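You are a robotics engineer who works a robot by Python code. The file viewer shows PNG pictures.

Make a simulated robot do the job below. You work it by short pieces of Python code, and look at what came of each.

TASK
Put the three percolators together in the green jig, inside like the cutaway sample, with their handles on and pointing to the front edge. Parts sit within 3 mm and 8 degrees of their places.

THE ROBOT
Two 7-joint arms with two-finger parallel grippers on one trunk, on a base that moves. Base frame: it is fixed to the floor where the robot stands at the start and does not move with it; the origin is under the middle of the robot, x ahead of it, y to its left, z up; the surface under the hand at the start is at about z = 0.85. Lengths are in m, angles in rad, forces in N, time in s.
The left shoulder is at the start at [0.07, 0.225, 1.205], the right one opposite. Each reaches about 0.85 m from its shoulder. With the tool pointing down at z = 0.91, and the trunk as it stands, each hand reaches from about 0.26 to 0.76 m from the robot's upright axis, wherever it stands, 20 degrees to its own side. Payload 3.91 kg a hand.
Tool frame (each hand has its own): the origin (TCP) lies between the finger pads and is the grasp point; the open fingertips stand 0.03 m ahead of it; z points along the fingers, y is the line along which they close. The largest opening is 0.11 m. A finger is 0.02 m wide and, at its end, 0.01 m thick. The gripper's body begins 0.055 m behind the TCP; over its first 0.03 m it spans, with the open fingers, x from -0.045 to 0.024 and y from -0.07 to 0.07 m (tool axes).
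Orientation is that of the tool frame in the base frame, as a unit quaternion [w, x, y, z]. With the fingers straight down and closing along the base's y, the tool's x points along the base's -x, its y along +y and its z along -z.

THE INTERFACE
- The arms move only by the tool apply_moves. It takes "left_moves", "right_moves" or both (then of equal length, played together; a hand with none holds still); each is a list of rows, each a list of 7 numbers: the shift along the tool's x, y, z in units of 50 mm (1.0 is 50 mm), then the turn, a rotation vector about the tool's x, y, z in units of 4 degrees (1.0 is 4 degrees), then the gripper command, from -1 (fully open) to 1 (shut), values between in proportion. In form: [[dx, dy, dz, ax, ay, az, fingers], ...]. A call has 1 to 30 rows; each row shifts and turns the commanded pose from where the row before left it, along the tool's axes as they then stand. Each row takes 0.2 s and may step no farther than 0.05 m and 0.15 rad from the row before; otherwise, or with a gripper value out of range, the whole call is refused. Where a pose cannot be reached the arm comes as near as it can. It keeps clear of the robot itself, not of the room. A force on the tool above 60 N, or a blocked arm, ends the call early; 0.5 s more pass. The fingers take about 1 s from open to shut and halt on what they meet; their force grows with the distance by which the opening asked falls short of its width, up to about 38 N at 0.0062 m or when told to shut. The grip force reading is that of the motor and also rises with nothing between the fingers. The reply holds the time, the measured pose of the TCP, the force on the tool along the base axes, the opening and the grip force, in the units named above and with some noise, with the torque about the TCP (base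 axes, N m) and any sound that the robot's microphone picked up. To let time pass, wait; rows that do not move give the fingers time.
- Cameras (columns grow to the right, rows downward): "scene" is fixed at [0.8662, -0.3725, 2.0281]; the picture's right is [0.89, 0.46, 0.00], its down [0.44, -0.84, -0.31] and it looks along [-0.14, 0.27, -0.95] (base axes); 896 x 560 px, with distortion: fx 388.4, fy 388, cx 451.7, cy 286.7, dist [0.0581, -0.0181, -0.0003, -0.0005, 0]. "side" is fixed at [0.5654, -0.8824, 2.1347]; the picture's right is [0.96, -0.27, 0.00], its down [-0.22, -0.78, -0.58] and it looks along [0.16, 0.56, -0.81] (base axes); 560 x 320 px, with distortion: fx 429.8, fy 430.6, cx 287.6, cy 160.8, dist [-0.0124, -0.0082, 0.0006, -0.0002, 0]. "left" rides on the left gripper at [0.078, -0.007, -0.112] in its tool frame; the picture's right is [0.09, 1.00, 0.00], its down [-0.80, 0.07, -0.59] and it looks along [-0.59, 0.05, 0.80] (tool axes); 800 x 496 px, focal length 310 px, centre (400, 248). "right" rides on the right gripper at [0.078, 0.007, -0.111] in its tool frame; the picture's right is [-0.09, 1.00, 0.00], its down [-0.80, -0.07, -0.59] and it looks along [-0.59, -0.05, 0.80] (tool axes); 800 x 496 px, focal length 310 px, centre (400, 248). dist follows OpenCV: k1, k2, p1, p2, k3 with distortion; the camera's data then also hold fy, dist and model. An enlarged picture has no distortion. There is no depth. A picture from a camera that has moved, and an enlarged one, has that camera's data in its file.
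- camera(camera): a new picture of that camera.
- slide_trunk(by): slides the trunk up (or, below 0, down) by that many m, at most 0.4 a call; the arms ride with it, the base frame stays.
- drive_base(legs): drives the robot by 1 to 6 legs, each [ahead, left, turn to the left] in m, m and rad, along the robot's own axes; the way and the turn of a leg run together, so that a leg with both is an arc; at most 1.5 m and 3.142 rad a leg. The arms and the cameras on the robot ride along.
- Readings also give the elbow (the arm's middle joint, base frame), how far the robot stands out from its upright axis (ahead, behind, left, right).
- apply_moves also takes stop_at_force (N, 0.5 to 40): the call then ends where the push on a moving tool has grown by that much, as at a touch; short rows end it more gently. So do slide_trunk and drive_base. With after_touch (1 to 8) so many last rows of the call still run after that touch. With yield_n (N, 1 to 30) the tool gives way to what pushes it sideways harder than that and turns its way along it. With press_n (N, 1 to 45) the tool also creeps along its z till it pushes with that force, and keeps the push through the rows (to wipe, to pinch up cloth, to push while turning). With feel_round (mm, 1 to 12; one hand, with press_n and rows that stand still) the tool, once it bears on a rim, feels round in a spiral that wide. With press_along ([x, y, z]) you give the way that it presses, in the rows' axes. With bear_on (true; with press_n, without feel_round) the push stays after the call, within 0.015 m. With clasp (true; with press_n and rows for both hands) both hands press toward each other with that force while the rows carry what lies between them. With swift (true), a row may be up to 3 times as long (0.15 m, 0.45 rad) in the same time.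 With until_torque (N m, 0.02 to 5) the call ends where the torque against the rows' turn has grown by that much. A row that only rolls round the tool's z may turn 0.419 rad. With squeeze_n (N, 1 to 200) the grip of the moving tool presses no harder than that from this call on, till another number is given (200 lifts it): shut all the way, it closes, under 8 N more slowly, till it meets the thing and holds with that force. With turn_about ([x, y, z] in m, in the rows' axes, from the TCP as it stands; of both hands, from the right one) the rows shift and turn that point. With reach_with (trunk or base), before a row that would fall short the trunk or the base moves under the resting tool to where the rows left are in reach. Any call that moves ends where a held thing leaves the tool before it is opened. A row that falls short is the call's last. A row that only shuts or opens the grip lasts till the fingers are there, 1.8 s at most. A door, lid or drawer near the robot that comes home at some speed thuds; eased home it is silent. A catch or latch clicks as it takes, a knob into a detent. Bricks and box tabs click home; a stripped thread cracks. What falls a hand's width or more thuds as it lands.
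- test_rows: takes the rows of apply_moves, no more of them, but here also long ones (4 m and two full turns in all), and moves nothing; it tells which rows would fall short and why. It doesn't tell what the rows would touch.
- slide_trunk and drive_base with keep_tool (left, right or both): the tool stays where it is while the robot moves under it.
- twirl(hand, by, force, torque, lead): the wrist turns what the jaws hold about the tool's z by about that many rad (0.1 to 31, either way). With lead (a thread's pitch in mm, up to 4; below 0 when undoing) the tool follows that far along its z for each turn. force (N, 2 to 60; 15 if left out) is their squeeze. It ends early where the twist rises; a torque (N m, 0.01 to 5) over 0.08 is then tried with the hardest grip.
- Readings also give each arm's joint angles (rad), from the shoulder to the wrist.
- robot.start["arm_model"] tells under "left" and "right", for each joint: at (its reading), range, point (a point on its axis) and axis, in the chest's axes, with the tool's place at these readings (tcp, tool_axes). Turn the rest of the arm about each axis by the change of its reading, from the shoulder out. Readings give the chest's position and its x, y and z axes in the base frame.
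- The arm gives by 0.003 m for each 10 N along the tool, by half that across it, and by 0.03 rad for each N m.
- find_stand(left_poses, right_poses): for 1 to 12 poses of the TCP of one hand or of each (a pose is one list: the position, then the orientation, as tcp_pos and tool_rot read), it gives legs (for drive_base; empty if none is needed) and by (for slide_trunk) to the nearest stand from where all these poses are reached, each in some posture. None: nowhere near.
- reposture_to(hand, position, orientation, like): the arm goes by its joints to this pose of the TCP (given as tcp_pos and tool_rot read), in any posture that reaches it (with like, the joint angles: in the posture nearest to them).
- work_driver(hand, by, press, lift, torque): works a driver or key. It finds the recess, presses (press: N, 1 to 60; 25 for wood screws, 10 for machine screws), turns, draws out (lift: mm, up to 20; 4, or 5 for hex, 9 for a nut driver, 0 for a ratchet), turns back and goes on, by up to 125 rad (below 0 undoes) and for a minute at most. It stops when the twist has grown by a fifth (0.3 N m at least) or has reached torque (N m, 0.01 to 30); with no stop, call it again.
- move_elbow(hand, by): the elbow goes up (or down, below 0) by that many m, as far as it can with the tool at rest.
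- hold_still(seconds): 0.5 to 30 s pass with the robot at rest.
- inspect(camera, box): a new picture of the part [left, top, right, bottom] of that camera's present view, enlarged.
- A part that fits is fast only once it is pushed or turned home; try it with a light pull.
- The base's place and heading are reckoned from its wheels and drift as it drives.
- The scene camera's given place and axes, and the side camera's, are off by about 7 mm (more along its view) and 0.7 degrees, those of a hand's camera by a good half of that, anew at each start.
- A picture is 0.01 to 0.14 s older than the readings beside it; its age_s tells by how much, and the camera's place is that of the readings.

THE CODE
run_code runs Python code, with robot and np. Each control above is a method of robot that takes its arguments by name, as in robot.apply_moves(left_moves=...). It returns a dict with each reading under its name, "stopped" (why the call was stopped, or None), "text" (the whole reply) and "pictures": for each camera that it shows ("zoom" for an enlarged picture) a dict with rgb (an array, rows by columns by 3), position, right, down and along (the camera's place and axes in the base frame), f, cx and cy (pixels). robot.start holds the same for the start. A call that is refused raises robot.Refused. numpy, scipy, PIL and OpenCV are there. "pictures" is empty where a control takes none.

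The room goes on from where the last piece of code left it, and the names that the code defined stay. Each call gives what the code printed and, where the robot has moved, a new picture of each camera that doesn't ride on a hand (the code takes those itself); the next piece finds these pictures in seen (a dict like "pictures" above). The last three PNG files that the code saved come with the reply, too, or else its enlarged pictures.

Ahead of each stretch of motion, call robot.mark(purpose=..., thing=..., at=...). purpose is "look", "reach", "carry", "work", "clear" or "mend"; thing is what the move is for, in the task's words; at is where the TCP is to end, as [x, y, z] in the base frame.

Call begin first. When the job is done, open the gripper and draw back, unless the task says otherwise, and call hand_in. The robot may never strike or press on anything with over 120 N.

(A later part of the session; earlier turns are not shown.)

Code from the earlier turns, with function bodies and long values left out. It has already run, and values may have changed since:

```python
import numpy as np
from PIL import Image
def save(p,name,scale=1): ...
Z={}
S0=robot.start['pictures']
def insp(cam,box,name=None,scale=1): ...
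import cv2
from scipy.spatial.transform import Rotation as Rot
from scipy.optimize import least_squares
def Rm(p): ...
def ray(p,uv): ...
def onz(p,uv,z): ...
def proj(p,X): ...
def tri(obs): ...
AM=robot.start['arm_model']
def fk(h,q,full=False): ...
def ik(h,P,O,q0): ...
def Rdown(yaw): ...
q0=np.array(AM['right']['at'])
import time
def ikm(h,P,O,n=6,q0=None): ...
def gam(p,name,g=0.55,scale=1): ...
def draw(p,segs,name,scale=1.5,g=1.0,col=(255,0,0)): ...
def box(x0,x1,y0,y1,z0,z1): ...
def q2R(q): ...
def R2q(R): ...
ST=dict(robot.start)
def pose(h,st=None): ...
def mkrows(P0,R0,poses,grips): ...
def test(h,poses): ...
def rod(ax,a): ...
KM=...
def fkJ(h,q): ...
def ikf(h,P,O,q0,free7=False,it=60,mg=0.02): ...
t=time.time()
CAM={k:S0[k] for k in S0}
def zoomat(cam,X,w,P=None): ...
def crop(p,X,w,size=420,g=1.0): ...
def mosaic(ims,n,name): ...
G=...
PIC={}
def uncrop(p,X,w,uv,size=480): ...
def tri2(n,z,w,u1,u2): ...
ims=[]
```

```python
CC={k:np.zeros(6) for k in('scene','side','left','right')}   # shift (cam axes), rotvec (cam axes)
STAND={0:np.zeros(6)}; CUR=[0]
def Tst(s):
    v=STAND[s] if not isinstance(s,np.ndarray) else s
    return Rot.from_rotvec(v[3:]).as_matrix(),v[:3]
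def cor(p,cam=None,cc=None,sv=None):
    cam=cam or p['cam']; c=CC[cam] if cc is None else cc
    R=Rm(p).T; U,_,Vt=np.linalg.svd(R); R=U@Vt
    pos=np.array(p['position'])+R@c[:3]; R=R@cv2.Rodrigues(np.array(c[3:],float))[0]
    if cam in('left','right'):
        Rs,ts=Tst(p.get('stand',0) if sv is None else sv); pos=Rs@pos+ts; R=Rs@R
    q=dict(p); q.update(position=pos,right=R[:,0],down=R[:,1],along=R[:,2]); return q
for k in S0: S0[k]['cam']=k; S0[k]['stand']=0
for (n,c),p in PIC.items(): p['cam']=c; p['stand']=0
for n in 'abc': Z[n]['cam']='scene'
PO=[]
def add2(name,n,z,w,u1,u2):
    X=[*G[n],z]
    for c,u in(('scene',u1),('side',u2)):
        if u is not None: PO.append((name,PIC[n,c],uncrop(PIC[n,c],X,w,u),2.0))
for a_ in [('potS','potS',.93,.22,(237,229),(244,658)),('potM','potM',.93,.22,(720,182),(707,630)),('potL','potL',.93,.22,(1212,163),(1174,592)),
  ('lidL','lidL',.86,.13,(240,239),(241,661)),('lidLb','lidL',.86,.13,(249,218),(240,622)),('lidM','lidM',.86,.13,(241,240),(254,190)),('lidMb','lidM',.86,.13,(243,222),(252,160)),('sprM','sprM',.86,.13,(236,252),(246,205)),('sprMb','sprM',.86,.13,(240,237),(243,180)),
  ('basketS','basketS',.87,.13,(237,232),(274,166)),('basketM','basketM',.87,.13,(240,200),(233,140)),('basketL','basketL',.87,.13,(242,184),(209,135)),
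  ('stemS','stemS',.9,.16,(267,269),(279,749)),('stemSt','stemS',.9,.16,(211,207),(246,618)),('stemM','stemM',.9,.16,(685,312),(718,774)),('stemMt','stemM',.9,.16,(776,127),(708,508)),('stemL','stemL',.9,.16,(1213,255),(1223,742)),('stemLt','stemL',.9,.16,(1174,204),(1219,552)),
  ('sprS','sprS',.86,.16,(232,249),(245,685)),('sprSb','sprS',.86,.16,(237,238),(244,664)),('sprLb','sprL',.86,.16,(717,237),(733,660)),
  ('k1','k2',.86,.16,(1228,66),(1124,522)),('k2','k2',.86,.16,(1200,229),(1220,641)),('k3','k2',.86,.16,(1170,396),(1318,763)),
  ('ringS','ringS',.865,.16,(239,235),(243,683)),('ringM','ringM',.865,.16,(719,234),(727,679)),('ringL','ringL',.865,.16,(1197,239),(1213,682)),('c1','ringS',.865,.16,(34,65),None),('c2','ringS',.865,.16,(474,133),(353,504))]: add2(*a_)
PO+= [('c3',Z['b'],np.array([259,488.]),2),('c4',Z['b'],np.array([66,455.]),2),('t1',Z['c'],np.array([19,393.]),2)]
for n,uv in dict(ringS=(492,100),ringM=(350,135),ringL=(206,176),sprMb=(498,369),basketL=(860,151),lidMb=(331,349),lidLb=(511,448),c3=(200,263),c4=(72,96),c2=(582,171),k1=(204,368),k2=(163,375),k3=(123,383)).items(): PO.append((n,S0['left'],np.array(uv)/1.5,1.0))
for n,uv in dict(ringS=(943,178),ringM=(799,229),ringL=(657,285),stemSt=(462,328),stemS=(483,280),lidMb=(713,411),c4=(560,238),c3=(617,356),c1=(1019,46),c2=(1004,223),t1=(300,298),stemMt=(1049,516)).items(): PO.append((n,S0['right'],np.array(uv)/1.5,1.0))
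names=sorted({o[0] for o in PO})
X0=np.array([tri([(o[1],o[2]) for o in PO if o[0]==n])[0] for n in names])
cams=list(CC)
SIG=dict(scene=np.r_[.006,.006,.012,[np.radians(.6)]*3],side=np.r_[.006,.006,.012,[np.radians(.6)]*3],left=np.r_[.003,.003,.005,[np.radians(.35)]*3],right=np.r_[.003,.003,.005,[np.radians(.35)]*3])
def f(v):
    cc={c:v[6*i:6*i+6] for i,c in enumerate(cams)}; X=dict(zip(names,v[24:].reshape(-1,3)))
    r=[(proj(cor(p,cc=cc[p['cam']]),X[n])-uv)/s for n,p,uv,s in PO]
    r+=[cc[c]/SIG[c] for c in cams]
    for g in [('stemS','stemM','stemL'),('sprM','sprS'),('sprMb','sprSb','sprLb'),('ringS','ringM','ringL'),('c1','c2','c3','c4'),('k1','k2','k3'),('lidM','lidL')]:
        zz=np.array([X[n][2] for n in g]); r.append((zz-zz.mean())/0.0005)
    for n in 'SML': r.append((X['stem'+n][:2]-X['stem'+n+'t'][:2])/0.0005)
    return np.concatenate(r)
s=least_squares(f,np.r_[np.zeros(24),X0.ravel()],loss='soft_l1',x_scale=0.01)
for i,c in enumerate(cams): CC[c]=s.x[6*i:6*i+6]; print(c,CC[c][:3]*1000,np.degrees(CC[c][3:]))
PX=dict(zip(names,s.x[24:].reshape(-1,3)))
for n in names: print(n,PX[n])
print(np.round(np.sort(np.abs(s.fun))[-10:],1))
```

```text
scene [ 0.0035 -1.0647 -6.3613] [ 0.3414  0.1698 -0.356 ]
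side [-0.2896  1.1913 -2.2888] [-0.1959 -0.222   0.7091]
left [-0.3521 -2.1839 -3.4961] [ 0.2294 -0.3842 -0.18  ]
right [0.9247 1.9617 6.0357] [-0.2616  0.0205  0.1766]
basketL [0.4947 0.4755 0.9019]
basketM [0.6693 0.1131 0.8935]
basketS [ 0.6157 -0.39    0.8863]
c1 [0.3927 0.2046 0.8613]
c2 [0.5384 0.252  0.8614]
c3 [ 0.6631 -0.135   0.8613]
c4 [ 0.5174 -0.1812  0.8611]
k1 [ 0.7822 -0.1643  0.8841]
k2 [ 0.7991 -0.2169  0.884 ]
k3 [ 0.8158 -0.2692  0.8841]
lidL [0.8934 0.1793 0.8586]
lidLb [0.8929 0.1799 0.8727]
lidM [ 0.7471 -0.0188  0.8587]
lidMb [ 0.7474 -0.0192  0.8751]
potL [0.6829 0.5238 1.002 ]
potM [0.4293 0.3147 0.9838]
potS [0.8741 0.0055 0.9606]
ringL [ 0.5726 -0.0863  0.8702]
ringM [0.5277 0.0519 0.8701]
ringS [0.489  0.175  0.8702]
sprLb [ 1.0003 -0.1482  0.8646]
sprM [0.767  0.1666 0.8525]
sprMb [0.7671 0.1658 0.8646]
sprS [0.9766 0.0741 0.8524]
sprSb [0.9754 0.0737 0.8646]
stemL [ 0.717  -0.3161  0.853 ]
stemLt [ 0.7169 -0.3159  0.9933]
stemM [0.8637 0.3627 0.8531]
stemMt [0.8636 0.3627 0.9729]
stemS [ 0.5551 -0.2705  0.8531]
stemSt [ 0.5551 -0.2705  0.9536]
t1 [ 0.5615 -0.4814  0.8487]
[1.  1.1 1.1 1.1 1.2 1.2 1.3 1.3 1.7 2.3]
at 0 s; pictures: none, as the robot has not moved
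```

```python
from scipy.ndimage import map_coordinates, gaussian_filter
PAR={};PRI={}
def setp(n,v,sig=None,mean=None):
    PAR[n]=float(v)
    if sig is not None: PRI[n]=(float(v if mean is None else mean),sig)
for c in CC:
    for i in range(6): setp(f'cam.{c}.{i}',CC[c][i],SIG[c][i],0)
def newstand(s,v=np.zeros(6),sig=(.01,.01,.0005,.001,.001,.02)):
    for i in range(6): setp(f'st.{s}.{i}',v[i],sig[i])
newstand(0,sig=[1e-6]*6)
def newview(vn):
    for i in range(6): setp(f'vw.{vn}.{i}',0,0.0002 if i<3 else 0.0007)
def g6(pre,P=None): P=P or PAR; return np.array([P[f'{pre}.{i}'] for i in range(6)])
def camnames(p):
    n=[f"cam.{p['cam']}.{i}" for i in range(6)]
    if p['cam'] in('left','right'): n+=[f"st.{p['stand']}.{i}" for i in range(6)]+[f"vw.{p['view']}.{i}" for i in range(6)]
    return n
def camRT(p,v):
    if 'R0' not in p:
        U,_,Vt=np.linalg.svd(Rm(p).T); p['R0']=U@Vt
    c=v[:6]+(v[12:18] if len(v)>6 else 0); R=p['R0']; pos=np.array(p['position'])+R@c[:3]; R=R@cv2.Rodrigues(c[3:].copy())[0]
    if len(v)>6:
        Rs=cv2.Rodrigues(v[9:12].copy())[0]; pos=Rs@pos+v[6:9]; R=Rs@R
    return R,pos
def C(p):
    R,pos=camRT(p,np.array([PAR[n] for n in camnames(p)])); q=dict(p); q.update(position=pos,right=R[:,0],down=R[:,1],along=R[:,2]); return q
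FE={}   # feature -> (xname,yname,zname,rname,kind)
def obj(n,xy): setp(n+'.x',xy[0],.02); setp(n+'.y',xy[1],.02)
def feat(o,f,z,r,kind,zn=None,rn=None):
    zn=zn or f'{o}.{f}.z'; rn=rn or f'{o}.{f}.r'
    if zn not in PAR: setp(zn,z,.01)
    if rn not in PAR: setp(rn,r,.005)
    FE[o+'.'+f]=(o+'.x',o+'.y',zn,rn,kind)
def fv(f): return [PAR[n] for n in FE[f][:4]]
def circ(x,y,z,r,th): return np.c_[x+r*np.cos(th),y+r*np.sin(th),np.full(len(th),z)]
def gray(p):
    if 'gray' not in p: p['gray']=gaussian_filter(np.sqrt(p['rgb'].astype(np.float32).mean(2)/255.)*255,0.8)
    return p['gray']
def edges(p,pc,X,Xo,kind,w,thr=2.0):
    uv=proj(pc,X); uo=proj(pc,Xo); T=np.gradient(uv,axis=0); n=np.c_[T[:,1],-T[:,0]]; n/=np.linalg.norm(n,axis=1)[:,None]+1e-12
    n*=np.sign(((uo-uv)*n).sum(1))[:,None]
    s=np.arange(-w-2,w+2.01,0.25); pts=uv[:,None]+s[None,:,None]*n[:,None]; g=gray(p); H,W=g.shape
    I=map_coordinates(g,[pts[...,1],pts[...,0]],order=1,mode='nearest')
    if kind=='ridge': D=np.zeros_like(I); D[:,8:-8]=I[:,8:-8]-np.maximum(I[:,:-16],I[:,16:])*0.5-np.minimum(I[:,:-16],I[:,16:])*0.5; ok2=np.zeros_like(I,bool); ok2[:,8:-8]=I[:,8:-8]>np.maximum(I[:,:-16],I[:,16:])-3; D=D*ok2/2
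    else:
        D=np.zeros_like(I); D[:,3:-3]=(I[:,6:]-I[:,:-6])/1.5; D=-D if kind=='bin' else (D if kind=='bout' else np.abs(D))
    D[:,:8]=0;D[:,-8:]=0; k=D.argmax(1); i=np.arange(len(k)); m=D[i,k]
    ok=(m>thr)&(k>8)&(k<len(s)-9)&(uv[:,0]>w+3)&(uv[:,0]<W-w-4)&(uv[:,1]>w+3)&(uv[:,1]<H-w-4)&((X-pc['position'])@pc['along']>0.02)
    k=np.clip(k,1,len(s)-2); den=D[i,k-1]-2*D[i,k]+D[i,k+1]; ds=np.where(den<-1e-9,0.5*(D[i,k-1]-D[i,k+1])/np.minimum(den,-1e-9),0)
    return uv+(s[k]+0.25*ds)[:,None]*n,n,ok
OBS={}
def observe(p,f,wmm,N=90,vis=None):
    pc=C(p); x,y,z,r=fv(f); d=(np.array([x,y,z])-pc['position'])@pc['along']
    if d<0.03: return 0
    N=int(np.clip(r/d*p['f']*2*np.pi/4,24,N)); th=np.linspace(0,2*np.pi,N,endpoint=False)
    w=max(1.5,wmm/1000/d*p['f']); X=circ(x,y,z,r,th)
    e,n,ok=edges(p,pc,X,circ(x,y,z,r*1.05,th),FE[f][4],w)
    ok&=visible(p,pc,X,f)
    if vis is not None: ok&=vis(th)
    key=(id(p),f)
    if ok.sum()>=8: OBS[key]=dict(p=p,f=f,th=th[ok],uv=e[ok],n=n[ok])
    else: OBS.pop(key,None)
    return int(ok.sum())
OCC={}  # name-> (r,z0,z1) solid cylinders
def visible(p,pc,X,f):
    o=f.split('.')[0]; ok=np.ones(len(X),bool); cpos=pc['position']; D=cpos-X
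    for n,(r,z0,z1) in OCC.items():
        if n==o: continue
        c=np.array([PAR[n+'.x'],PAR[n+'.y']])
        if np.linalg.norm(c-[PAR[o+'.x'],PAR[o+'.y']])<0.01 and not o.startswith('ring'): continue
        t0=np.clip((z0-X[:,2])/D[:,2],0,1);t1=np.clip((z1-X[:,2])/D[:,2],0,1)
        tm=np.clip(((c-X[:,:2])*D[:,:2]).sum(1)/(D[:,:2]**2).sum(1),t0,t1)
        ok&=~((np.linalg.norm(X[:,:2]+tm[:,None]*D[:,:2]-c,axis=1)<r+0.001)&(t1>t0))
    if p['cam'] in('left','right'):
        m=gripmask(p); uv=np.clip(np.round(proj(pc,X)).astype(int),0,[m.shape[1]-1,m.shape[0]-1]); ok&=~m[uv[:,1],uv[:,0]]
    return ok
def gripmask(p):
    if 'mask' not in p:
        P,R=p['tcp']; m=np.zeros(p['rgb'].shape[:2],np.uint8); g=p['gap']/2; pz={k:v for k,v in p.items() if k!='dist'}
        bs=[(-.045,.028,-.085,.085,-.1,-.052)]+[(-.013,.013,s*(g-.002),s*(g+.019),-.06,.033) for s in(1,-1)]
        for b_ in bs:
            V=np.array([[x,y,z] for x in b_[:2] for y in b_[2:4] for z in b_[4:]])@R.T+P
            cv2.fillConvexPoly(m,cv2.convexHull(np.clip(proj(pz,V),-2e4,2e4).astype(np.int32)),1)
        p['mask']=m>0
    return p['mask']
def ores(o,v):
    p=o['p']; R,pos=camRT(p,v[4:]); c=(circ(*v[:4],o['th'])-pos)@R
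    return ((np.c_[p['cx']+p['f']*c[:,0]/c[:,2],p['cy']+p['f']*c[:,1]/c[:,2]]-o['uv'])*o['n']).sum(1)
def solve(free=None,its=4,sc=0.7,obs=None,verbose=False):
    obs=list(OBS.values()) if obs is None else obs
    ns=[n for n in PAR if free is None or free(n)]; ix={n:i for i,n in enumerate(ns)}
    obs=[o for o in obs if any(n in ix for n in list(FE[o['f']][:4])+camnames(o['p']))]
    for it in range(its):
        H=np.zeros((len(ns),)*2);b_=np.zeros(len(ns));tot=[]
        for o in obs:
            nm=list(FE[o['f']][:4])+camnames(o['p']); v=np.array([PAR[n] for n in nm]); r=ores(o,v); js=[j for j,n in enumerate(nm) if n in ix]
            J=np.zeros((len(r),len(js)))
            for a_,j in enumerate(js):
                if j>=16 and (j-12) in js: J[:,a_]=J[:,js.index(j-12)]; continue
                v2=v.copy();v2[j]+=1e-6;J[:,a_]=(ores(o,v2)-r)/1e-6
            w=1/(1+(r/sc)**2)/(0.5**2)*min(1,12/len(r)); I=[ix[nm[j]] for j in js]
            H[np.ix_(I,I)]+=J.T@(J*w[:,None]);b_[I]-=J.T@(w*r);o['rms']=float(np.median(np.abs(r)));tot.append(r)
        for n,(m,sg) in PRI.items():
            if n in ix: H[ix[n],ix[n]]+=1/sg**2;b_[ix[n]]-=(PAR[n]-m)/sg**2
        d=np.linalg.solve(H,b_)
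        for n in ns: PAR[n]+=d[ix[n]]
    global SD; SD=dict(zip(ns,np.sqrt(np.diag(np.linalg.inv(H)))))
    if verbose: print('obs',len(obs),'median px',np.median(np.abs(np.concatenate(tot))).round(3))
for n in G:
    if n in PX: obj(n,PX[n])
obj('sprL',PX['sprLb']); obj('lidS',(.36,.405)); obj('sample',(.715,.325))
for s_,k in zip('SML',range(3)):
    feat('pot'+s_,'rim',PX['pot'+s_][2],.0395+.008*k,'ridge'); OCC['pot'+s_]=(.04+.008*k,.85,PX['pot'+s_][2])
    feat('basket'+s_,'rim',PX['basket'+s_][2],.0345+.008*k,'ridge'); feat('basket'+s_,'tube',PX['basket'+s_][2],.0078,'bin',zn=f'basket{s_}.rim.z',rn='tube.r'); feat('basket'+s_,'bore',0,.0056,'bout',zn=f'basket{s_}.rim.z',rn='bore.r')
    feat('stem'+s_,'foot',.853,.0355+.008*k,'bin',zn='foot.z'); feat('stem'+s_,'top',PX['stem'+s_+'t'][2],.003,'bin',rn='stop.r')
    feat('spr'+s_,'disc',.8525,.0345+.008*k,'bin',zn='spr.z'); feat('spr'+s_,'bore',.8646,.0058,'bout',zn='sprb.z',rn='sprbore.r')
    feat('lid'+s_,'disc',.8586,.041+.008*k,'bin',zn='lid.z'); feat('lid'+s_,'bore',.874,.0064,'bout',zn='lidb.z',rn='lidbore.r')
    feat('ring'+s_,'out',.87,.0465+.008*k,'bin',zn='ring.z'); feat('ring'+s_,'in',.87,.043+.008*k,'bout',zn='ring.z')
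    feat(f'k{k+1}','top',.884,.0083,'bin',zn='k.z',rn='k.r')
OCC['sample']=(.05,.85,1.03)
def tag(p,cam,st=None,view=None):
    st=st or ST; p['cam']=cam;p['stand']=CUR[0]
    if cam in('left','right'):
        p['view']=view;p['tcp']=pose(cam,st);p['gap']=st[cam+'_finger_gap']
        if f'vw.{view}.0' not in PAR:newview(view)
    return p
for h in('left','right'): tag(S0[h],h,view=h+'0')
for n in G:
    if n=='rack':continue
    X=[PAR[n+'.x'],PAR[n+'.y'],.92 if n[:3] in('pot','ste') else .865]
    for h in('left','right'):
        uv=proj(S0[h],np.array(X))
        if 5<uv[0]<795 and 5<uv[1]<335: PIC[n,h]=tag(zoomat(h,X,0.24),h,view=h+'0')
def obsall(wmm,only=None):
    for (n,c_),p in PIC.items():
        for f_ in FE:
            if f_.split('.')[0]==n and n!='lidS' and (only is None or f_.split('.')[1] in only):
                if f_.startswith('k') and c_!='scene': continue
                observe(p,f_,wmm)
t=time.time()
obsall(2.5,('rim','foot','disc'));solve(sc=2,verbose=True)
obsall(1.5);solve(sc=1.5,verbose=True)
obsall(1.0);solve(verbose=True)
print(time.time()-t)
for c_ in CC: print(c_,g6('cam.'+c_)[:3]*1000,np.degrees(g6('cam.'+c_)[3:]))
for f_ in FE: print(f_,np.array(fv(f_)),[(o['p']['cam'][:2],len(o['th']),round(o['rms'],2)) for o in OBS.values() if o['f']==f_])
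```

```text
obs 36 median px 0.163
obs 96 median px 0.347
obs 95 median px 0.233
5.249266862869263
scene [ 0.9675  0.4354 -4.344 ] [ 0.4126  0.1194 -0.296 ]
side [-2.3145 -3.0788 -1.5816] [-0.3557 -0.1536  0.6715]
left [ 1.0023 -5.5165 -4.4235] [ 0.1876 -0.4425 -0.2263]
right [-0.8454  5.671   5.8728] [0.3751 0.2152 0.6214]
potS.rim [0.8734 0.0059 0.9613 0.0393] [('sc', 90, 0.13), ('si', 88, 0.14)]
basketS.rim [ 0.6153 -0.3891  0.886   0.034 ] [('sc', 89, 0.55), ('si', 88, 1.13)]
basketS.tube [ 0.6153 -0.3891  0.886   0.0075] [('sc', 24, 0.72), ('si', 23, 0.57)]
basketS.bore [ 0.6153 -0.3891  0.886   0.0055] [('sc', 24, 0.39), ('si', 24, 0.2)]
stemS.foot [ 0.5546 -0.2697  0.8533  0.0359] [('sc', 89, 0.26), ('si', 86, 0.11), ('ri', 70, 0.16)]
stemS.top [ 0.5546 -0.2697  0.9536  0.0035] [('sc', 24, 0.2), ('si', 24, 0.35), ('ri', 22, 0.7)]
sprS.disc [0.9753 0.0732 0.8541 0.0343] [('sc', 88, 0.11), ('si', 62, 0.1)]
sprS.bore [0.9753 0.0732 0.864  0.0057] [('sc', 24, 0.35), ('si', 24, 0.31)]
lidS.disc [0.36   0.405  0.8604 0.041 ] []
lidS.bore [0.36   0.405  0.8744 0.0066] []
ringS.out [0.4899 0.1749 0.873  0.0468] [('sc', 90, 0.21), ('si', 79, 0.18), ('le', 90, 0.15), ('ri', 32, 1.51)]
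ringS.in [0.4899 0.1749 0.873  0.0427] [('sc', 90, 0.14), ('si', 89, 0.16), ('le', 90, 0.17), ('ri', 28, 1.95)]
k1.top [ 0.7818 -0.1646  0.884   0.0084] [('sc', 26, 0.05)]
potM.rim [0.4269 0.3181 0.9803 0.0474] [('sc', 79, 0.16), ('si', 65, 0.15), ('le', 52, 0.14)]
basketM.rim [0.6693 0.113  0.893  0.0425] [('sc', 64, 0.63), ('si', 73, 0.76), ('le', 34, 0.26)]
basketM.tube [0.6693 0.113  0.893  0.0075] [('sc', 23, 0.48), ('si', 18, 0.45)]
basketM.bore [0.6693 0.113  0.893  0.0055] [('sc', 24, 0.09), ('si', 18, 0.52)]
stemM.foot [0.8632 0.3619 0.8533 0.0437] [('sc', 82, 0.17), ('si', 72, 0.09)]
stemM.top [0.8632 0.3619 0.9725 0.0035] [('sc', 15, 0.45)]
sprM.disc [0.7667 0.1658 0.8541 0.0422] [('sc', 90, 0.13), ('si', 55, 0.22), ('le', 48, 0.12)]
sprM.bore [0.7667 0.1658 0.864  0.0057] [('sc', 24, 0.32), ('si', 24, 0.19), ('le', 28, 0.6)]
lidM.disc [ 0.7467 -0.0192  0.8604  0.0489] [('sc', 90, 0.19), ('si', 90, 0.23), ('ri', 34, 0.24), ('le', 19, 0.87)]
lidM.bore [ 0.7467 -0.0192  0.8744  0.0066] [('sc', 24, 0.5), ('si', 24, 0.17)]
ringM.out [0.5292 0.0518 0.873  0.0548] [('sc', 90, 0.28), ('si', 76, 0.29), ('le', 32, 0.77), ('ri', 34, 1.51)]
ringM.in [0.5292 0.0518 0.873  0.0506] [('sc', 90, 0.18), ('si', 71, 0.31), ('le', 42, 0.85), ('ri', 21, 1.59)]
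k2.top [ 0.7986 -0.2167  0.884   0.0084] [('sc', 26, 0.04)]
potL.rim [0.6826 0.5256 0.9997 0.0553] [('sc', 90, 0.11), ('si', 90, 0.14), ('le', 27, 0.16)]
basketL.rim [0.4936 0.4784 0.897  0.0501] [('sc', 78, 1.37), ('si', 59, 1.14), ('le', 89, 2.25)]
basketL.tube [0.4936 0.4784 0.897  0.0075] [('sc', 18, 0.26), ('si', 18, 0.34), ('le', 41, 1.0)]
basketL.bore [0.4936 0.4784 0.897  0.0055] [('sc', 23, 0.34), ('si', 20, 0.3), ('le', 29, 0.31)]
stemL.foot [ 0.7167 -0.3151  0.8533  0.0517] [('sc', 90, 0.24), ('si', 88, 0.33), ('ri', 22, 0.45)]
stemL.top [ 0.7167 -0.3151  0.9931  0.0035] [('sc', 24, 0.41), ('si', 24, 0.26)]
sprL.disc [ 1.     -0.148   0.8541  0.0502] [('sc', 79, 0.14), ('si', 16, 0.19)]
sprL.bore [ 1.     -0.148   0.864   0.0057] [('sc', 24, 0.51), ('si', 24, 0.4)]
lidL.disc [0.8927 0.1784 0.8604 0.0568] [('sc', 90, 0.18), ('si', 78, 0.09)]
lidL.bore [0.8927 0.1784 0.8744 0.0066] [('sc', 24, 0.39), ('si', 24, 0.84)]
ringL.out [ 0.5734 -0.0855  0.873   0.0627] [('sc', 90, 0.15), ('si', 62, 0.35), ('le', 20, 1.06), ('ri', 33, 1.59)]
ringL.in [ 0.5734 -0.0855  0.873   0.0585] [('sc', 90, 0.13), ('si', 59, 0.26), ('le', 35, 1.15), ('ri', 35, 1.28)]
k3.top [ 0.8153 -0.2689  0.884   0.0084] [('sc', 27, 0.07)]
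at 0 s; pictures: 109_zoom.png, 110_zoom.png, 111_zoom.png
```

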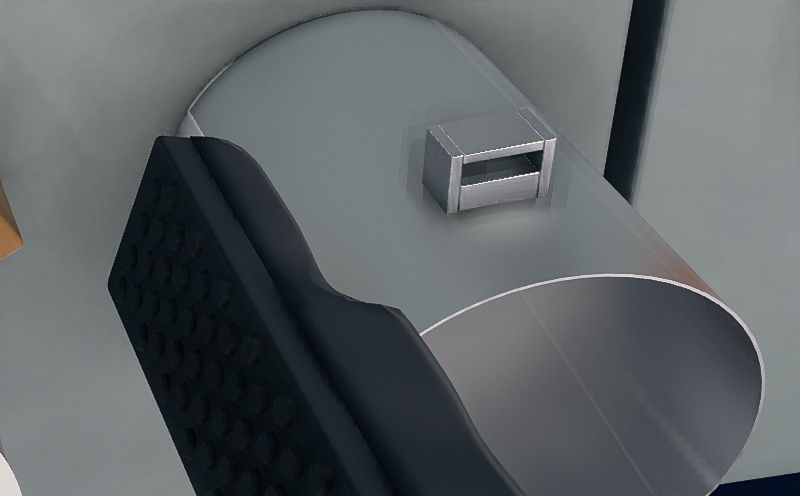

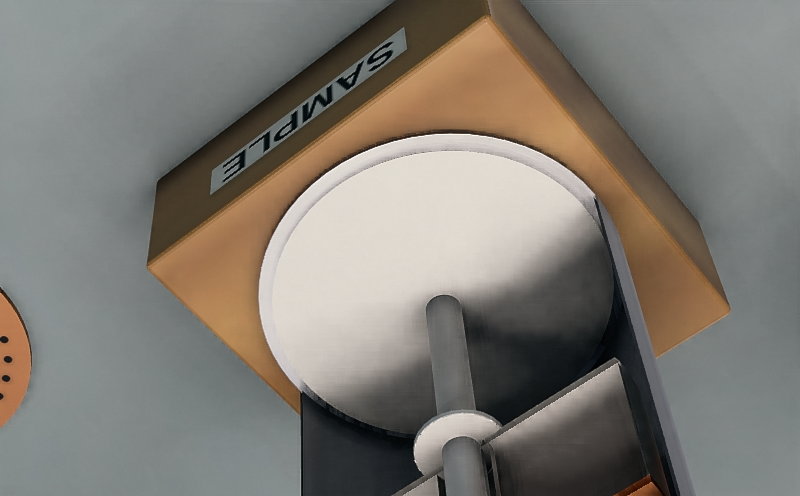

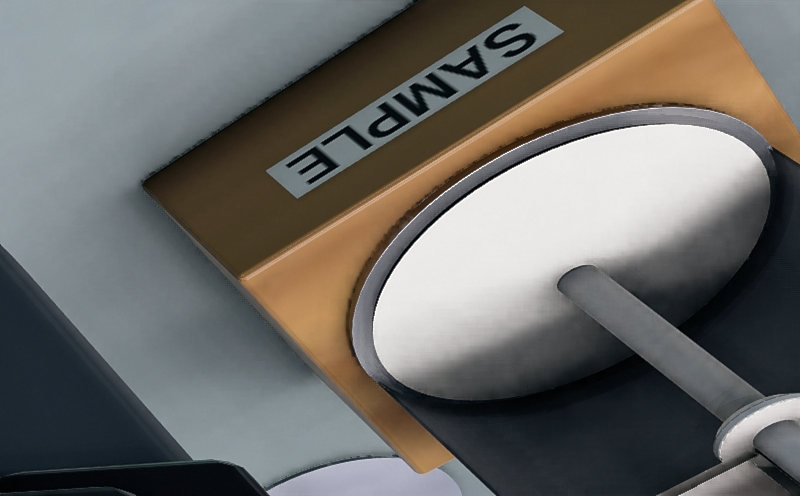

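```python
for s_ in 'SML':
    for f_,rn,k in(('tube','tube.r','bin'),('bore','bore.r','bout')):
        feat('basket'+s_,f_,PAR[f'basket{s_}.rim.z']-.001,0,k,zn=f'basket{s_}.tube.z',rn=rn)
for w_,sc in((2.0,2),(2.0,2),(1.5,1.2),(1.0,.7),(0.8,.6)):
    obsall(w_);solve(sc=sc,verbose=True)
for c_ in CC: print(c_,g6('cam.'+c_)[:3]*1000,np.degrees(g6('cam.'+c_)[3:]))
for f_ in FE: print(f_,np.array(fv(f_)),[(o['p']['cam'][:2],len(o['th']),round(o['rms'],2)) for o in OBS.values() if o['f']==f_])
def over(p,fs,X=None,w=None,size=480,g=1.0,extra=(),pts=True):
    pc=C(p)
    if X is None:
        v=fv(fs[0]);X=v[:3];w=w or v[3]*2.7
    im,M=crop(pc,X,w,size,g); im=np.ascontiguousarray(im)
    def tr(uv): return np.round((np.atleast_2d(uv)*M[0,0]+M[:,2])*16).astype(np.int32)
    th=np.linspace(0,2*np.pi,73)
    for f_ in fs:
        P_=tr(proj(pc,circ(*fv(f_),th)))
        for i in range(0,72,2): cv2.polylines(im,[P_[i:i+2]],False,(255,0,0),1,cv2.LINE_AA,4)
        o=OBS.get((id(p),f_))
        if o and pts:
            for u in tr(o['uv']): cv2.circle(im,tuple(map(int,u)),16,(255,255,0),-1,cv2.LINE_AA,4)
    for e in extra: cv2.polylines(im,[tr(proj(pc,np.array(e)))],False,(0,255,255),1,cv2.LINE_AA,4)
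    return im
def fo(n): return [f for f in FE if f.split('.')[0]==n]
mosaic([over(PIC[n,c_],fo(n)) for n,c_ in[('ringS','right'),('ringM','right'),('ringL','right'),('ringM','left'),('ringL','left'),('basketL','left')]],3,'a1.png')
```

```text
obs 96 median px 0.236
obs 96 median px 0.221
obs 96 median px 0.177
obs 96 median px 0.152
obs 96 median px 0.147
scene [ 2.0428  3.8508 -5.3892] [ 0.5891  0.1072 -0.2655]
side [ 1.2668 -0.5696 -1.7589] [-0.2311 -0.2672  0.7702]
left [-0.0117 -2.6259 -5.0775] [ 0.3573 -0.2782 -0.0902]
right [0.7339 0.4589 6.3266] [-0.2385  0.0913  0.273 ]
potS.rim [0.8743 0.0061 0.9617 0.0393] [('sc', 90, 0.12), ('si', 89, 0.14)]
basketS.rim [ 0.616  -0.3887  0.8886  0.0339] [('sc', 89, 0.14), ('si', 87, 0.17)]
basketS.tube [ 0.616  -0.3887  0.8857  0.0076] [('sc', 24, 0.7), ('si', 24, 0.49)]
basketS.bore [ 0.616  -0.3887  0.8857  0.0054] [('sc', 24, 0.54), ('si', 24, 0.27)]
stemS.foot [ 0.5552 -0.2693  0.8546  0.0359] [('sc', 90, 0.1), ('si', 86, 0.18), ('ri', 69, 0.14)]
stemS.top [ 0.5552 -0.2693  0.9533  0.0035] [('sc', 24, 0.11), ('si', 24, 0.24), ('ri', 22, 0.47)]
sprS.disc [0.976  0.0735 0.8549 0.0343] [('sc', 88, 0.13), ('si', 61, 0.09)]
sprS.bore [0.976  0.0735 0.8648 0.0057] [('sc', 24, 0.33), ('si', 24, 0.29)]
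lidS.disc [0.36   0.405  0.8602 0.041 ] []
lidS.bore [0.36   0.405  0.8746 0.0066] []
ringS.out [0.4905 0.1755 0.8746 0.0468] [('sc', 90, 0.11), ('si', 78, 0.2), ('le', 90, 0.09), ('ri', 90, 0.18)]
ringS.in [0.4905 0.1755 0.8746 0.0427] [('sc', 90, 0.14), ('si', 90, 0.16), ('le', 90, 0.07), ('ri', 89, 0.13)]
k1.top [ 0.7824 -0.1642  0.884   0.0084] [('sc', 26, 0.06)]
potM.rim [0.4278 0.3185 0.9825 0.0474] [('sc', 79, 0.18), ('si', 65, 0.16), ('le', 52, 0.16)]
basketM.rim [0.6697 0.1144 0.8947 0.0419] [('sc', 89, 0.22), ('si', 88, 0.18), ('le', 34, 0.13)]
basketM.tube [0.6697 0.1144 0.892  0.0076] [('sc', 24, 0.48), ('si', 24, 0.37)]
basketM.bore [0.6697 0.1144 0.892  0.0054] [('sc', 24, 0.1), ('si', 24, 0.22)]
stemM.foot [0.864  0.3626 0.8546 0.0438] [('sc', 82, 0.27), ('si', 72, 0.12)]
stemM.top [0.864  0.3626 0.9729 0.0035] [('sc', 13, 0.26), ('si', 10, 0.59)]
sprM.disc [0.7674 0.1664 0.8549 0.0422] [('sc', 90, 0.1), ('si', 56, 0.1), ('le', 48, 0.17)]
sprM.bore [0.7674 0.1664 0.8648 0.0057] [('sc', 24, 0.37), ('si', 24, 0.3), ('le', 27, 0.61)]
lidM.disc [ 0.7473 -0.0184  0.8602  0.049 ] [('sc', 90, 0.25), ('si', 90, 0.32), ('ri', 32, 0.43), ('le', 19, 0.32)]
lidM.bore [ 0.7473 -0.0184  0.8746  0.0066] [('sc', 24, 0.31), ('si', 24, 0.27)]
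ringM.out [0.5301 0.0523 0.8746 0.0548] [('sc', 90, 0.12), ('si', 88, 0.14), ('le', 90, 0.1), ('ri', 64, 0.13)]
ringM.in [0.5301 0.0523 0.8746 0.0507] [('sc', 90, 0.14), ('si', 90, 0.11), ('le', 90, 0.07), ('ri', 64, 0.11)]
k2.top [ 0.7992 -0.2164  0.884   0.0084] [('sc', 26, 0.05)]
potL.rim [0.6837 0.5258 1.0022 0.0554] [('sc', 90, 0.1), ('si', 90, 0.21), ('le', 27, 0.15)]
basketL.rim [0.4944 0.4794 0.901  0.0499] [('sc', 90, 0.21), ('si', 83, 0.24), ('le', 89, 0.14)]
basketL.tube [0.4944 0.4794 0.8986 0.0076] [('sc', 24, 0.21), ('si', 24, 0.56), ('le', 40, 0.32)]
basketL.bore [0.4944 0.4794 0.8986 0.0054] [('sc', 24, 0.1), ('si', 24, 0.45), ('le', 29, 0.28)]
stemL.foot [ 0.7174 -0.3149  0.8546  0.0518] [('sc', 90, 0.13), ('si', 87, 0.12), ('ri', 22, 0.15)]
stemL.top [ 0.7174 -0.3149  0.993   0.0035] [('sc', 24, 0.36), ('si', 24, 0.19)]
sprL.disc [ 1.0005 -0.1478  0.8549  0.0502] [('sc', 78, 0.07), ('si', 16, 0.1)]
sprL.bore [ 1.0005 -0.1478  0.8648  0.0057] [('sc', 24, 0.5), ('si', 24, 0.29)]
lidL.disc [0.8935 0.1795 0.8602 0.0569] [('sc', 90, 0.15), ('si', 79, 0.29)]
lidL.bore [0.8935 0.1795 0.8746 0.0066] [('sc', 23, 0.53), ('si', 23, 0.84)]
ringL.out [ 0.5742 -0.0851  0.8746  0.0627] [('sc', 90, 0.12), ('si', 85, 0.15), ('le', 87, 0.11), ('ri', 81, 0.14)]
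ringL.in [ 0.5742 -0.0851  0.8746  0.0586] [('sc', 90, 0.08), ('si', 90, 0.15), ('le', 90, 0.12), ('ri', 90, 0.11)]
k3.top [ 0.816  -0.2686  0.884   0.0084] [('sc', 27, 0.06)]
at 0 s; pictures: a1.png
```

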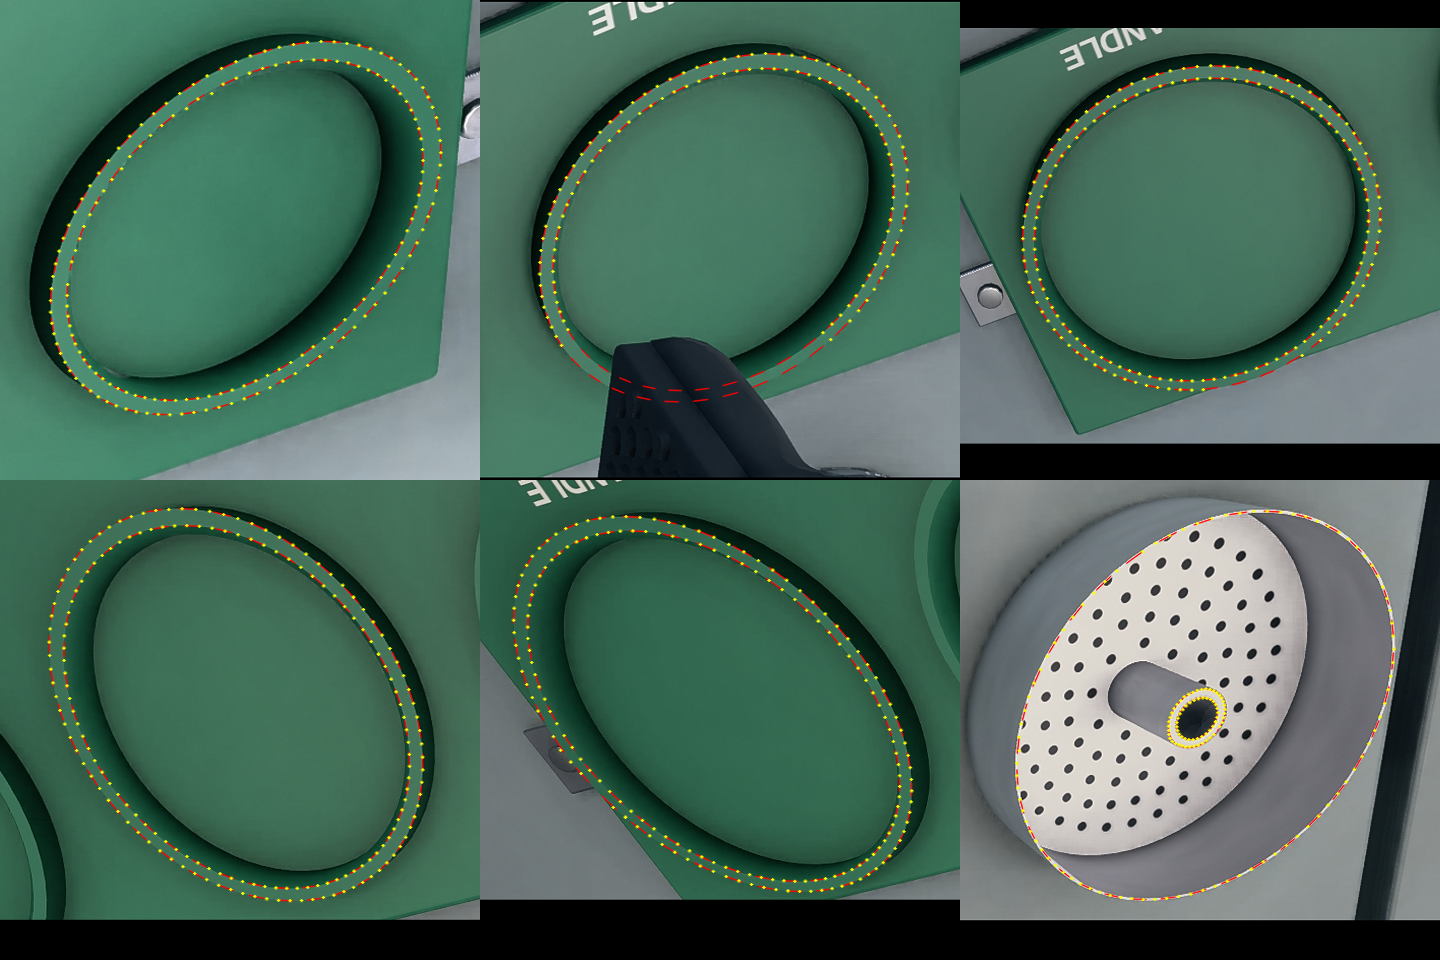

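```python
def fingerlines(P,R,gap):
    L=[]
    for s in(1,-1):
        L.append(np.array([[.01,s*gap/2,-.02],[.01,s*gap/2,.03],[-.01,s*gap/2,.03],[-.01,s*gap/2,-.02]])@R.T+P)
        L.append(np.array([[.01,s*gap/2,.03],[.01,s*(gap/2+.01),.03],[-.01,s*(gap/2+.01),.03],[-.01,s*gap/2,.03]])@R.T+P)
    return L
ims=[];FP={}
for h in('left','right'):
    P,R=pose(h)
    for s_ in(-1,1):
        X=P+R@[0,s_*.057,.02]; p=tag(zoomat(h,X,0.09),h,view=h+'0'); FP[h,s_]=p
        ims.append(over(p,[],X,0.055,480,0.5,extra=fingerlines(P,R,.11)))
    X=P+R@[0,0,.0]; p=tag(zoomat('scene',X,0.2),'scene'); FP[h,'scene']=p
    ims.append(over(p,[],X,0.16,480,0.5,extra=fingerlines(P,R,.11)))
mosaic(ims,3,'a1.png')
ims=[]
for h in('left','right'):
    P,R=pose(h);X=P; p=tag(zoomat('side',X,0.2),'side'); FP[h,'side']=p
    ims.append(over(p,[],X,0.14,600,0.5,extra=fingerlines(P,R,.11)))
mosaic(ims,2,'a2.png')
```

```text
at 0 s; pictures: a1.png, a2.png
```

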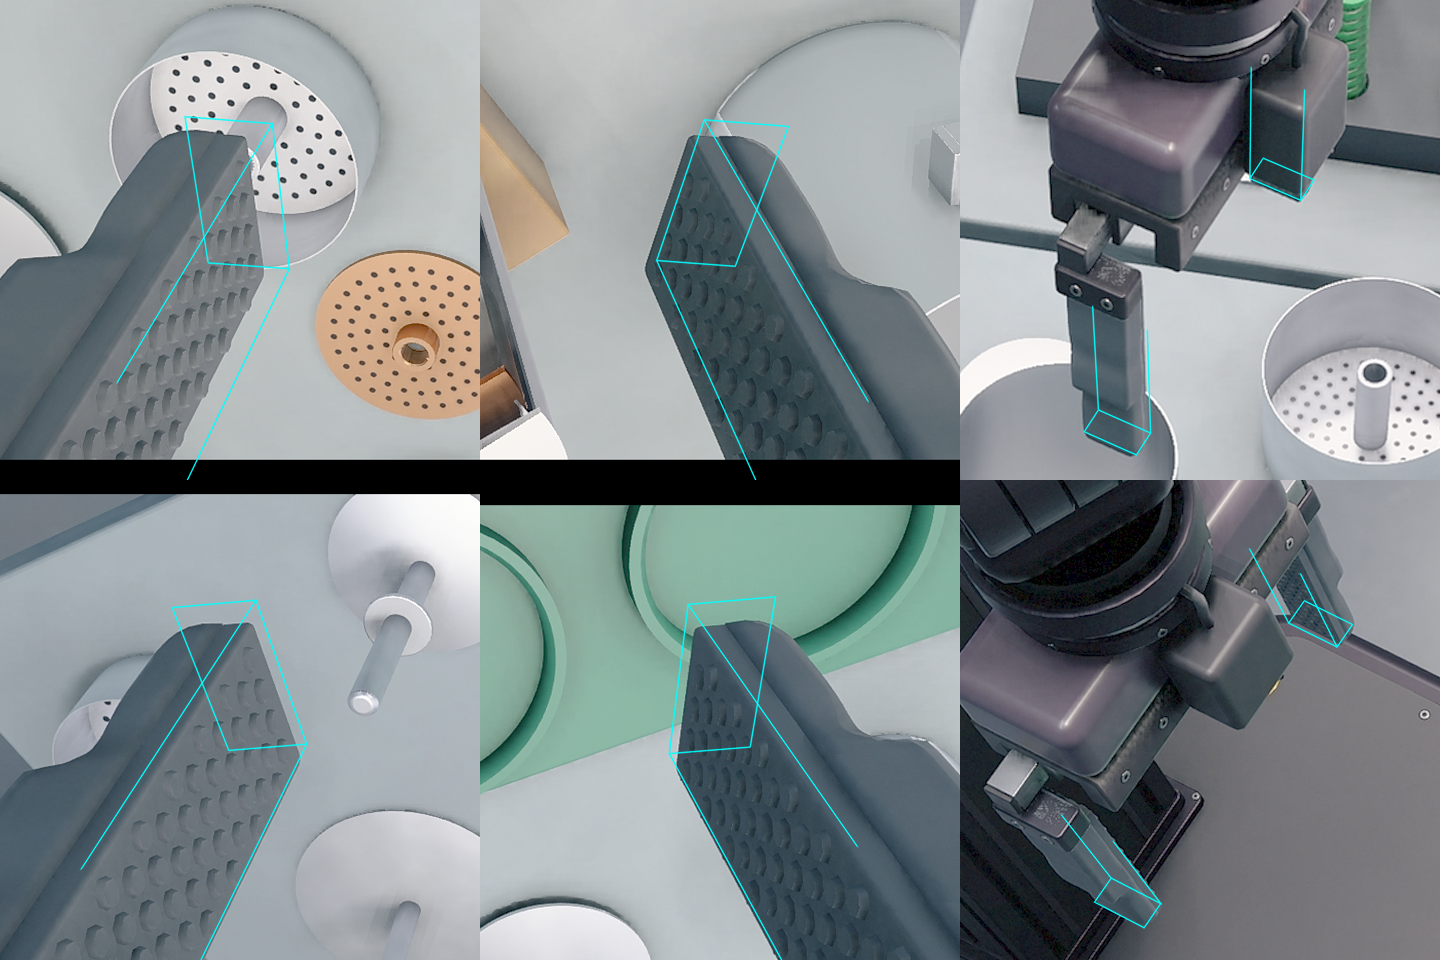

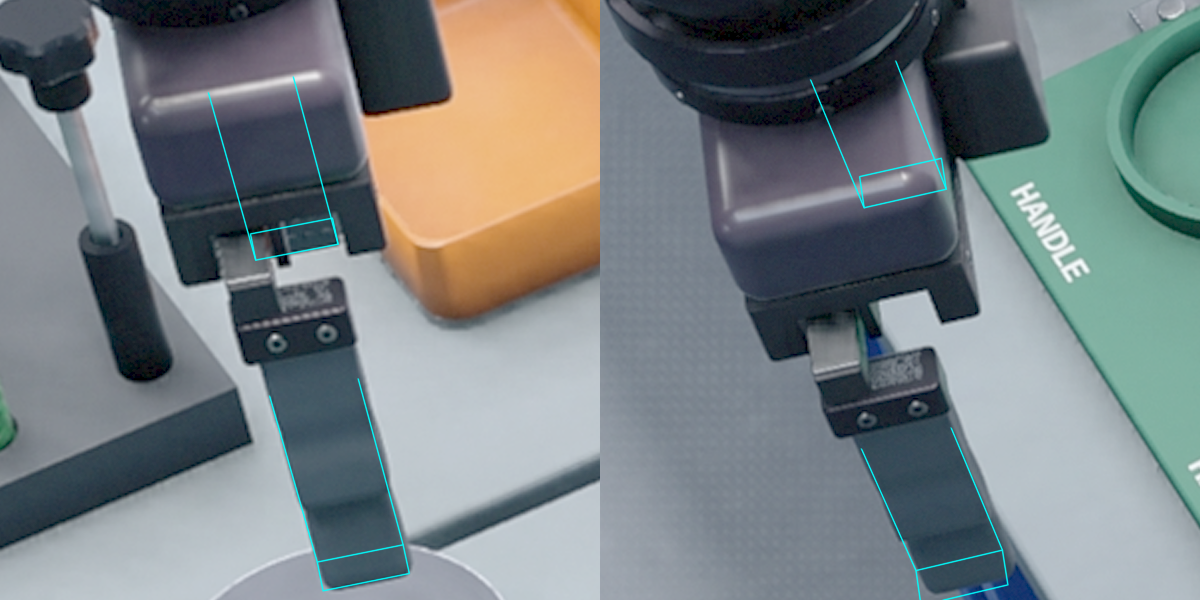

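```python
SC={};ims=[]
for h,L in(('left',[(323,493),(455,501),(761,519),(881,526)]),('right',[(265,513),(402,505),(750,485),(902,475)])):
    for i,uv in enumerate(L):
        X=S0[h]['position']+ray(S0[h],np.array(uv)/1.5)[0]*0.07
        p=tag(zoomat(h,X,0.02),h,view=h+'0'); im,M=crop(p,X,0.008,360,0.5); SC[h,i]=(p,M); ims.append(im)
mosaic(ims,4,'a1.png')
```

```text
at 0 s; pictures: a1.png
```

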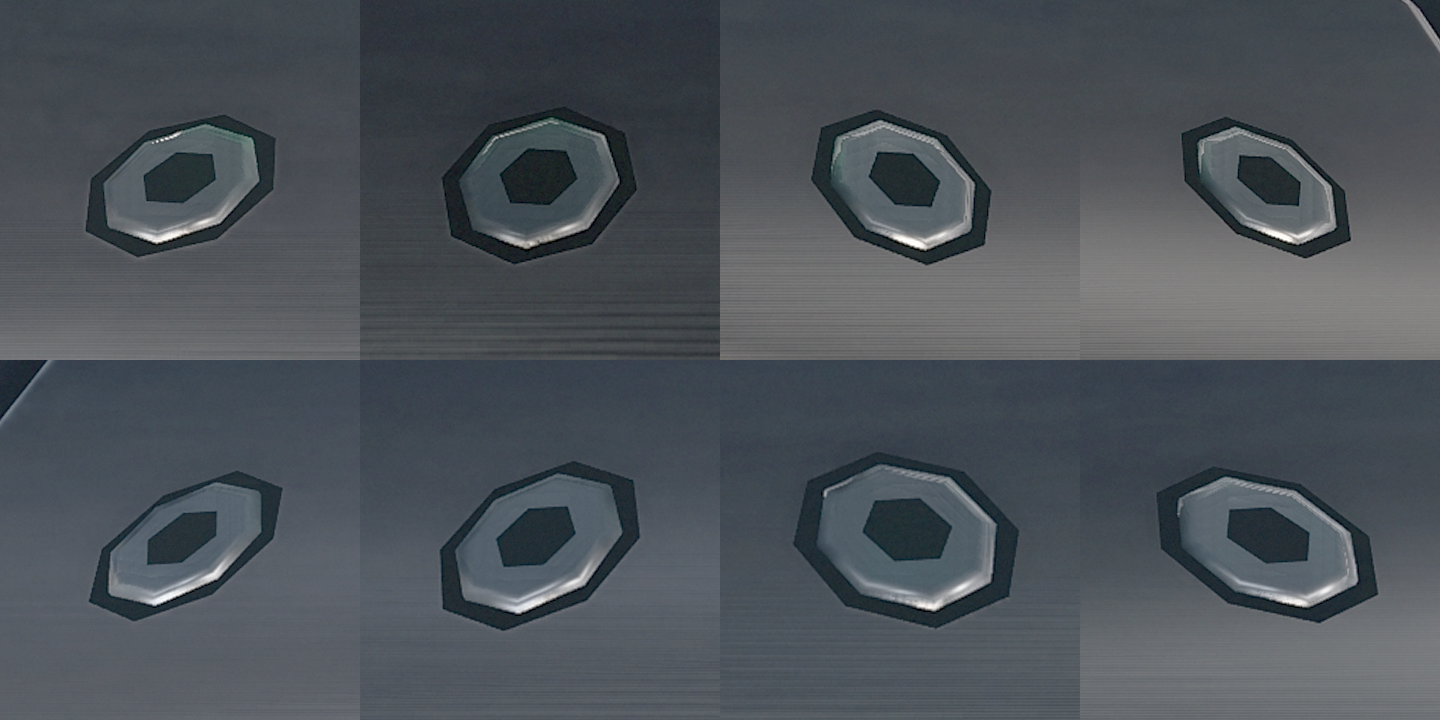

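```python
print(ST['left_tool_rot'],ST['right_tool_rot'])
HE={}
for h in('left','right'):
    P,R=pose(h); HE[h]=(R.T@camRT(S0[h],np.zeros(6))[0],R.T@(S0[h]['position']-P)); print(h,HE[h])
GOBS={}
def solve(free=None,its=4,sc=0.7,obs=None,verbose=False):
    obs=list(OBS.values())+list(GOBS.values()) if obs is None else obs
    ns=[n for n in PAR if free is None or free(n)]; ix={n:i for i,n in enumerate(ns)}
    NM=lambda o:o['names'] if 'names' in o else list(FE[o['f']][:4])+camnames(o['p'])
    obs=[(o,NM(o)) for o in obs]; obs=[(o,nm) for o,nm in obs if any(n in ix for n in nm)]
    for it in range(its):
        H=np.zeros((len(ns),)*2);b_=np.zeros(len(ns));tot=[]
        for o,nm in obs:
            fun=o['fun'] if 'fun' in o else (lambda v,o=o:ores(o,v))
            v=np.array([PAR[n] for n in nm]); r=fun(v); js=[j for j,n in enumerate(nm) if n in ix]
            J=np.zeros((len(r),len(js)))
            for a_,j in enumerate(js):
                v2=v.copy();v2[j]+=1e-6;J[:,a_]=(fun(v2)-r)/1e-6
            if 'sig' in o: w=1/(1+(r/o['sig']/3)**2)/o['sig']**2
            else: w=1/(1+(r/sc)**2)/(0.5**2)*min(1,12/len(r))
            I=[ix[nm[j]] for j in js]
            H[np.ix_(I,I)]+=J.T@(J*w[:,None]);b_[I]-=J.T@(w*r);o['rms']=float(np.median(np.abs(r)));o['res']=r;tot.append(r)
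        for n,(m,sg) in PRI.items():
            if n in ix: H[ix[n],ix[n]]+=1/sg**2;b_[ix[n]]-=(PAR[n]-m)/sg**2
        d=np.linalg.solve(H,b_)
        for n in ns: PAR[n]+=d[ix[n]]
    global SD; SD=dict(zip(ns,np.sqrt(np.diag(np.linalg.inv(H)))))
    if verbose: print('obs',len(obs),'median px',np.median(np.abs(np.concatenate(tot))).round(3))
def camtool(h,c=None):
    c=g6('cam.'+h) if c is None else c; R,t=HE[h]; return R@cv2.Rodrigues(np.array(c[3:]))[0],t+R@c[:3]
def toolobs(key,h,p,uv,pn,sg,sig):
    def fun(v):
        R,t=camtool(h,v[:6]); c=(v[6:]*sg-t)@R; return np.array([p['cx']+p['f']*c[0]/c[2],p['cy']+p['f']*c[1]/c[2]])-uv
    GOBS[key]=dict(names=[f'cam.{h}.{i}' for i in range(6)]+pn,fun=fun,sig=sig)
setp('g.sx',.022,.004);setp('g.sz',-.062,.005);setp('g.y0',.045,.01);setp('g.y1',.025,.01)
setp('g.fx',.0098,.0007);setp('g.fy',.055,.0005);setp('g.fz',.0297,.0005)
for h,L in(('left',[(180,178),(179,177),(185,179),(189,180)]),('right',[(182,178),(176,176),(188,169),(188,175)])):
    for i,uv in enumerate(L):
        p,M=SC[h,i]; toolobs(('sc',h,i),h,p,(np.array(uv)-M[:,2])/M[0,0],['g.sx','g.y0' if i in(0,3) else 'g.y1','g.sz'],np.array([1,-1 if i<2 else 1,1]),2.0)
for h,s_,n_,f_ in[('left',-1,(247,135),(264,266)),('left',1,(208,137),(165,269)),('right',-1,(251,142),(302,277)),('right',1,(214,147),(197,286))]:
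    P,R=pose(h);p=FP[h,s_];X=P+R@[0,s_*.057,.02]
    if h=='left' and s_==-1: print('uses the camera of the overlay')
    _,M=crop(C(p),X,0.055,480)
    for sx,uv in((1,n_),(-1,f_)): toolobs(('fi',h,s_,sx),h,p,(np.array(uv)-M[:,2])/M[0,0],['g.fx','g.fy','g.fz'],np.array([sx,s_,1]),3.0)
solve(free=lambda n:n.startswith('g.s') or n.startswith('g.y'),its=20)
solve(its=10,verbose=True); obsall(0.8); solve(verbose=True)
def camrep():
    for c_ in CC: print(c_,(g6('cam.'+c_)[:3]*1000).round(2),np.degrees(g6('cam.'+c_)[3:]).round(3),'sd',(np.array([SD.get(f'cam.{c_}.{i}',0) for i in range(6)])*[1e3,1e3,1e3,57,57,57]).round(2))
camrep()
print({k:round(PAR[k],4) for k in PAR if k.startswith('g.')})
print({k:o['res'].round(1) for k,o in GOBS.items()})
for f_ in ['ringS.in','ringL.in','potS.rim','potM.rim','potL.rim','stemS.foot','sprM.disc']: print(f_,np.array(fv(f_)),[round(SD[n]*1000,2) for n in FE[f_][:4]])
print(g6('vw.left0'),g6('vw.right0'))
```

```text
[0.0, 0.0, 1.0, -0.001] [0.0, 0.0, 1.0, -0.001]
left (array([[ 0.0873, -0.8013, -0.5919],
       [ 0.9962,  0.0697,  0.0526],
       [-0.0009, -0.5942,  0.8043]]), array([ 0.0794, -0.0088, -0.1104]))
right (array([[-0.0891, -0.8008, -0.5923],
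       [ 0.996 , -0.0713, -0.0534],
       [ 0.0006, -0.5947,  0.804 ]]), array([ 0.0789,  0.0081, -0.1129]))
uses the camera of the overlay
obs 112 median px 0.151
obs 112 median px 0.149
scene [ 3.45  4.34 -8.45] [ 0.587  0.088 -0.325] sd [0.94 0.95 1.31 0.03 0.03 0.04]
side [ 3.13  0.07 -6.35] [-0.235 -0.305  0.72 ] sd [1.11 0.94 1.6  0.02 0.03 0.04]
left [ 2.37 -3.65 -4.74] [ 0.366 -0.255 -0.172] sd [0.15 0.35 1.18 0.05 0.05 0.04]
right [ 0.69 -1.39  6.56] [-0.251  0.112  0.198] sd [0.16 0.35 1.13 0.05 0.05 0.04]
{'g.sx': np.float64(0.0234), 'g.sz': np.float64(-0.0644), 'g.y0': np.float64(0.0455), 'g.y1': np.float64(0.025), 'g.fx': np.float64(0.0094), 'g.fy': np.float64(0.0555), 'g.fz': np.float64(0.0295)}
{('sc', 'left', 0): array([-0.1,  0.5]), ('sc', 'left', 1): array([0.3, 0.3]), ('sc', 'left', 2): array([ 0.5, -0.3]), ('sc', 'left', 3): array([ 0.1, -0.4]), ('sc', 'right', 0): array([0., 1.]), ('sc', 'right', 1): array([0.5, 0.8]), ('sc', 'right', 2): array([ 0.3, -0.6]), ('sc', 'right', 3): array([-0.2, -1.3]), ('fi', 'left', -1, 1): array([-1.6,  1.9]), ('fi', 'left', -1, -1): array([-1.,  7.]), ('fi', 'left', 1, 1): array([-0.7, -1.6]), ('fi', 'left', 1, -1): array([-1.7, -1.8]), ('fi', 'right', -1, 1): array([ 0.7, -0.5]), ('fi', 'right', -1, -1): array([-2.6, -1.3]), ('fi', 'right', 1, 1): array([-0.9, -0.8]), ('fi', 'right', 1, -1): array([-2.3, -0.6])}
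ringS.in [0.4898 0.1774 0.8713 0.043 ] [np.float64(0.67), np.float64(0.21), np.float64(1.22), np.float64(0.05)]
ringL.in [ 0.5743 -0.0846  0.8713  0.059 ] [np.float64(0.69), np.float64(0.29), np.float64(1.22), np.float64(0.07)]
potS.rim [0.8758 0.0075 0.9588 0.0396] [np.float64(0.89), np.float64(0.45), np.float64(1.24), np.float64(0.08)]
potM.rim [0.4267 0.321  0.9797 0.0477] [np.float64(0.67), np.float64(0.31), np.float64(1.17), np.float64(0.08)]
potL.rim [0.6837 0.5297 0.9995 0.0557] [np.float64(0.86), np.float64(0.55), np.float64(1.17), np.float64(0.09)]
stemS.foot [ 0.5554 -0.2697  0.8511  0.036 ] [np.float64(0.69), np.float64(0.47), np.float64(1.23), np.float64(0.06)]
sprM.disc [0.7682 0.1686 0.8514 0.0425] [np.float64(0.83), np.float64(0.31), np.float64(1.24), np.float64(0.07)]
[-0.     -0.0001  0.      0.0003  0.0002  0.0004] [ 0.      0.0001 -0.     -0.0003  0.0004  0.0006]
at 0 s; pictures: none, as the robot has not moved
```

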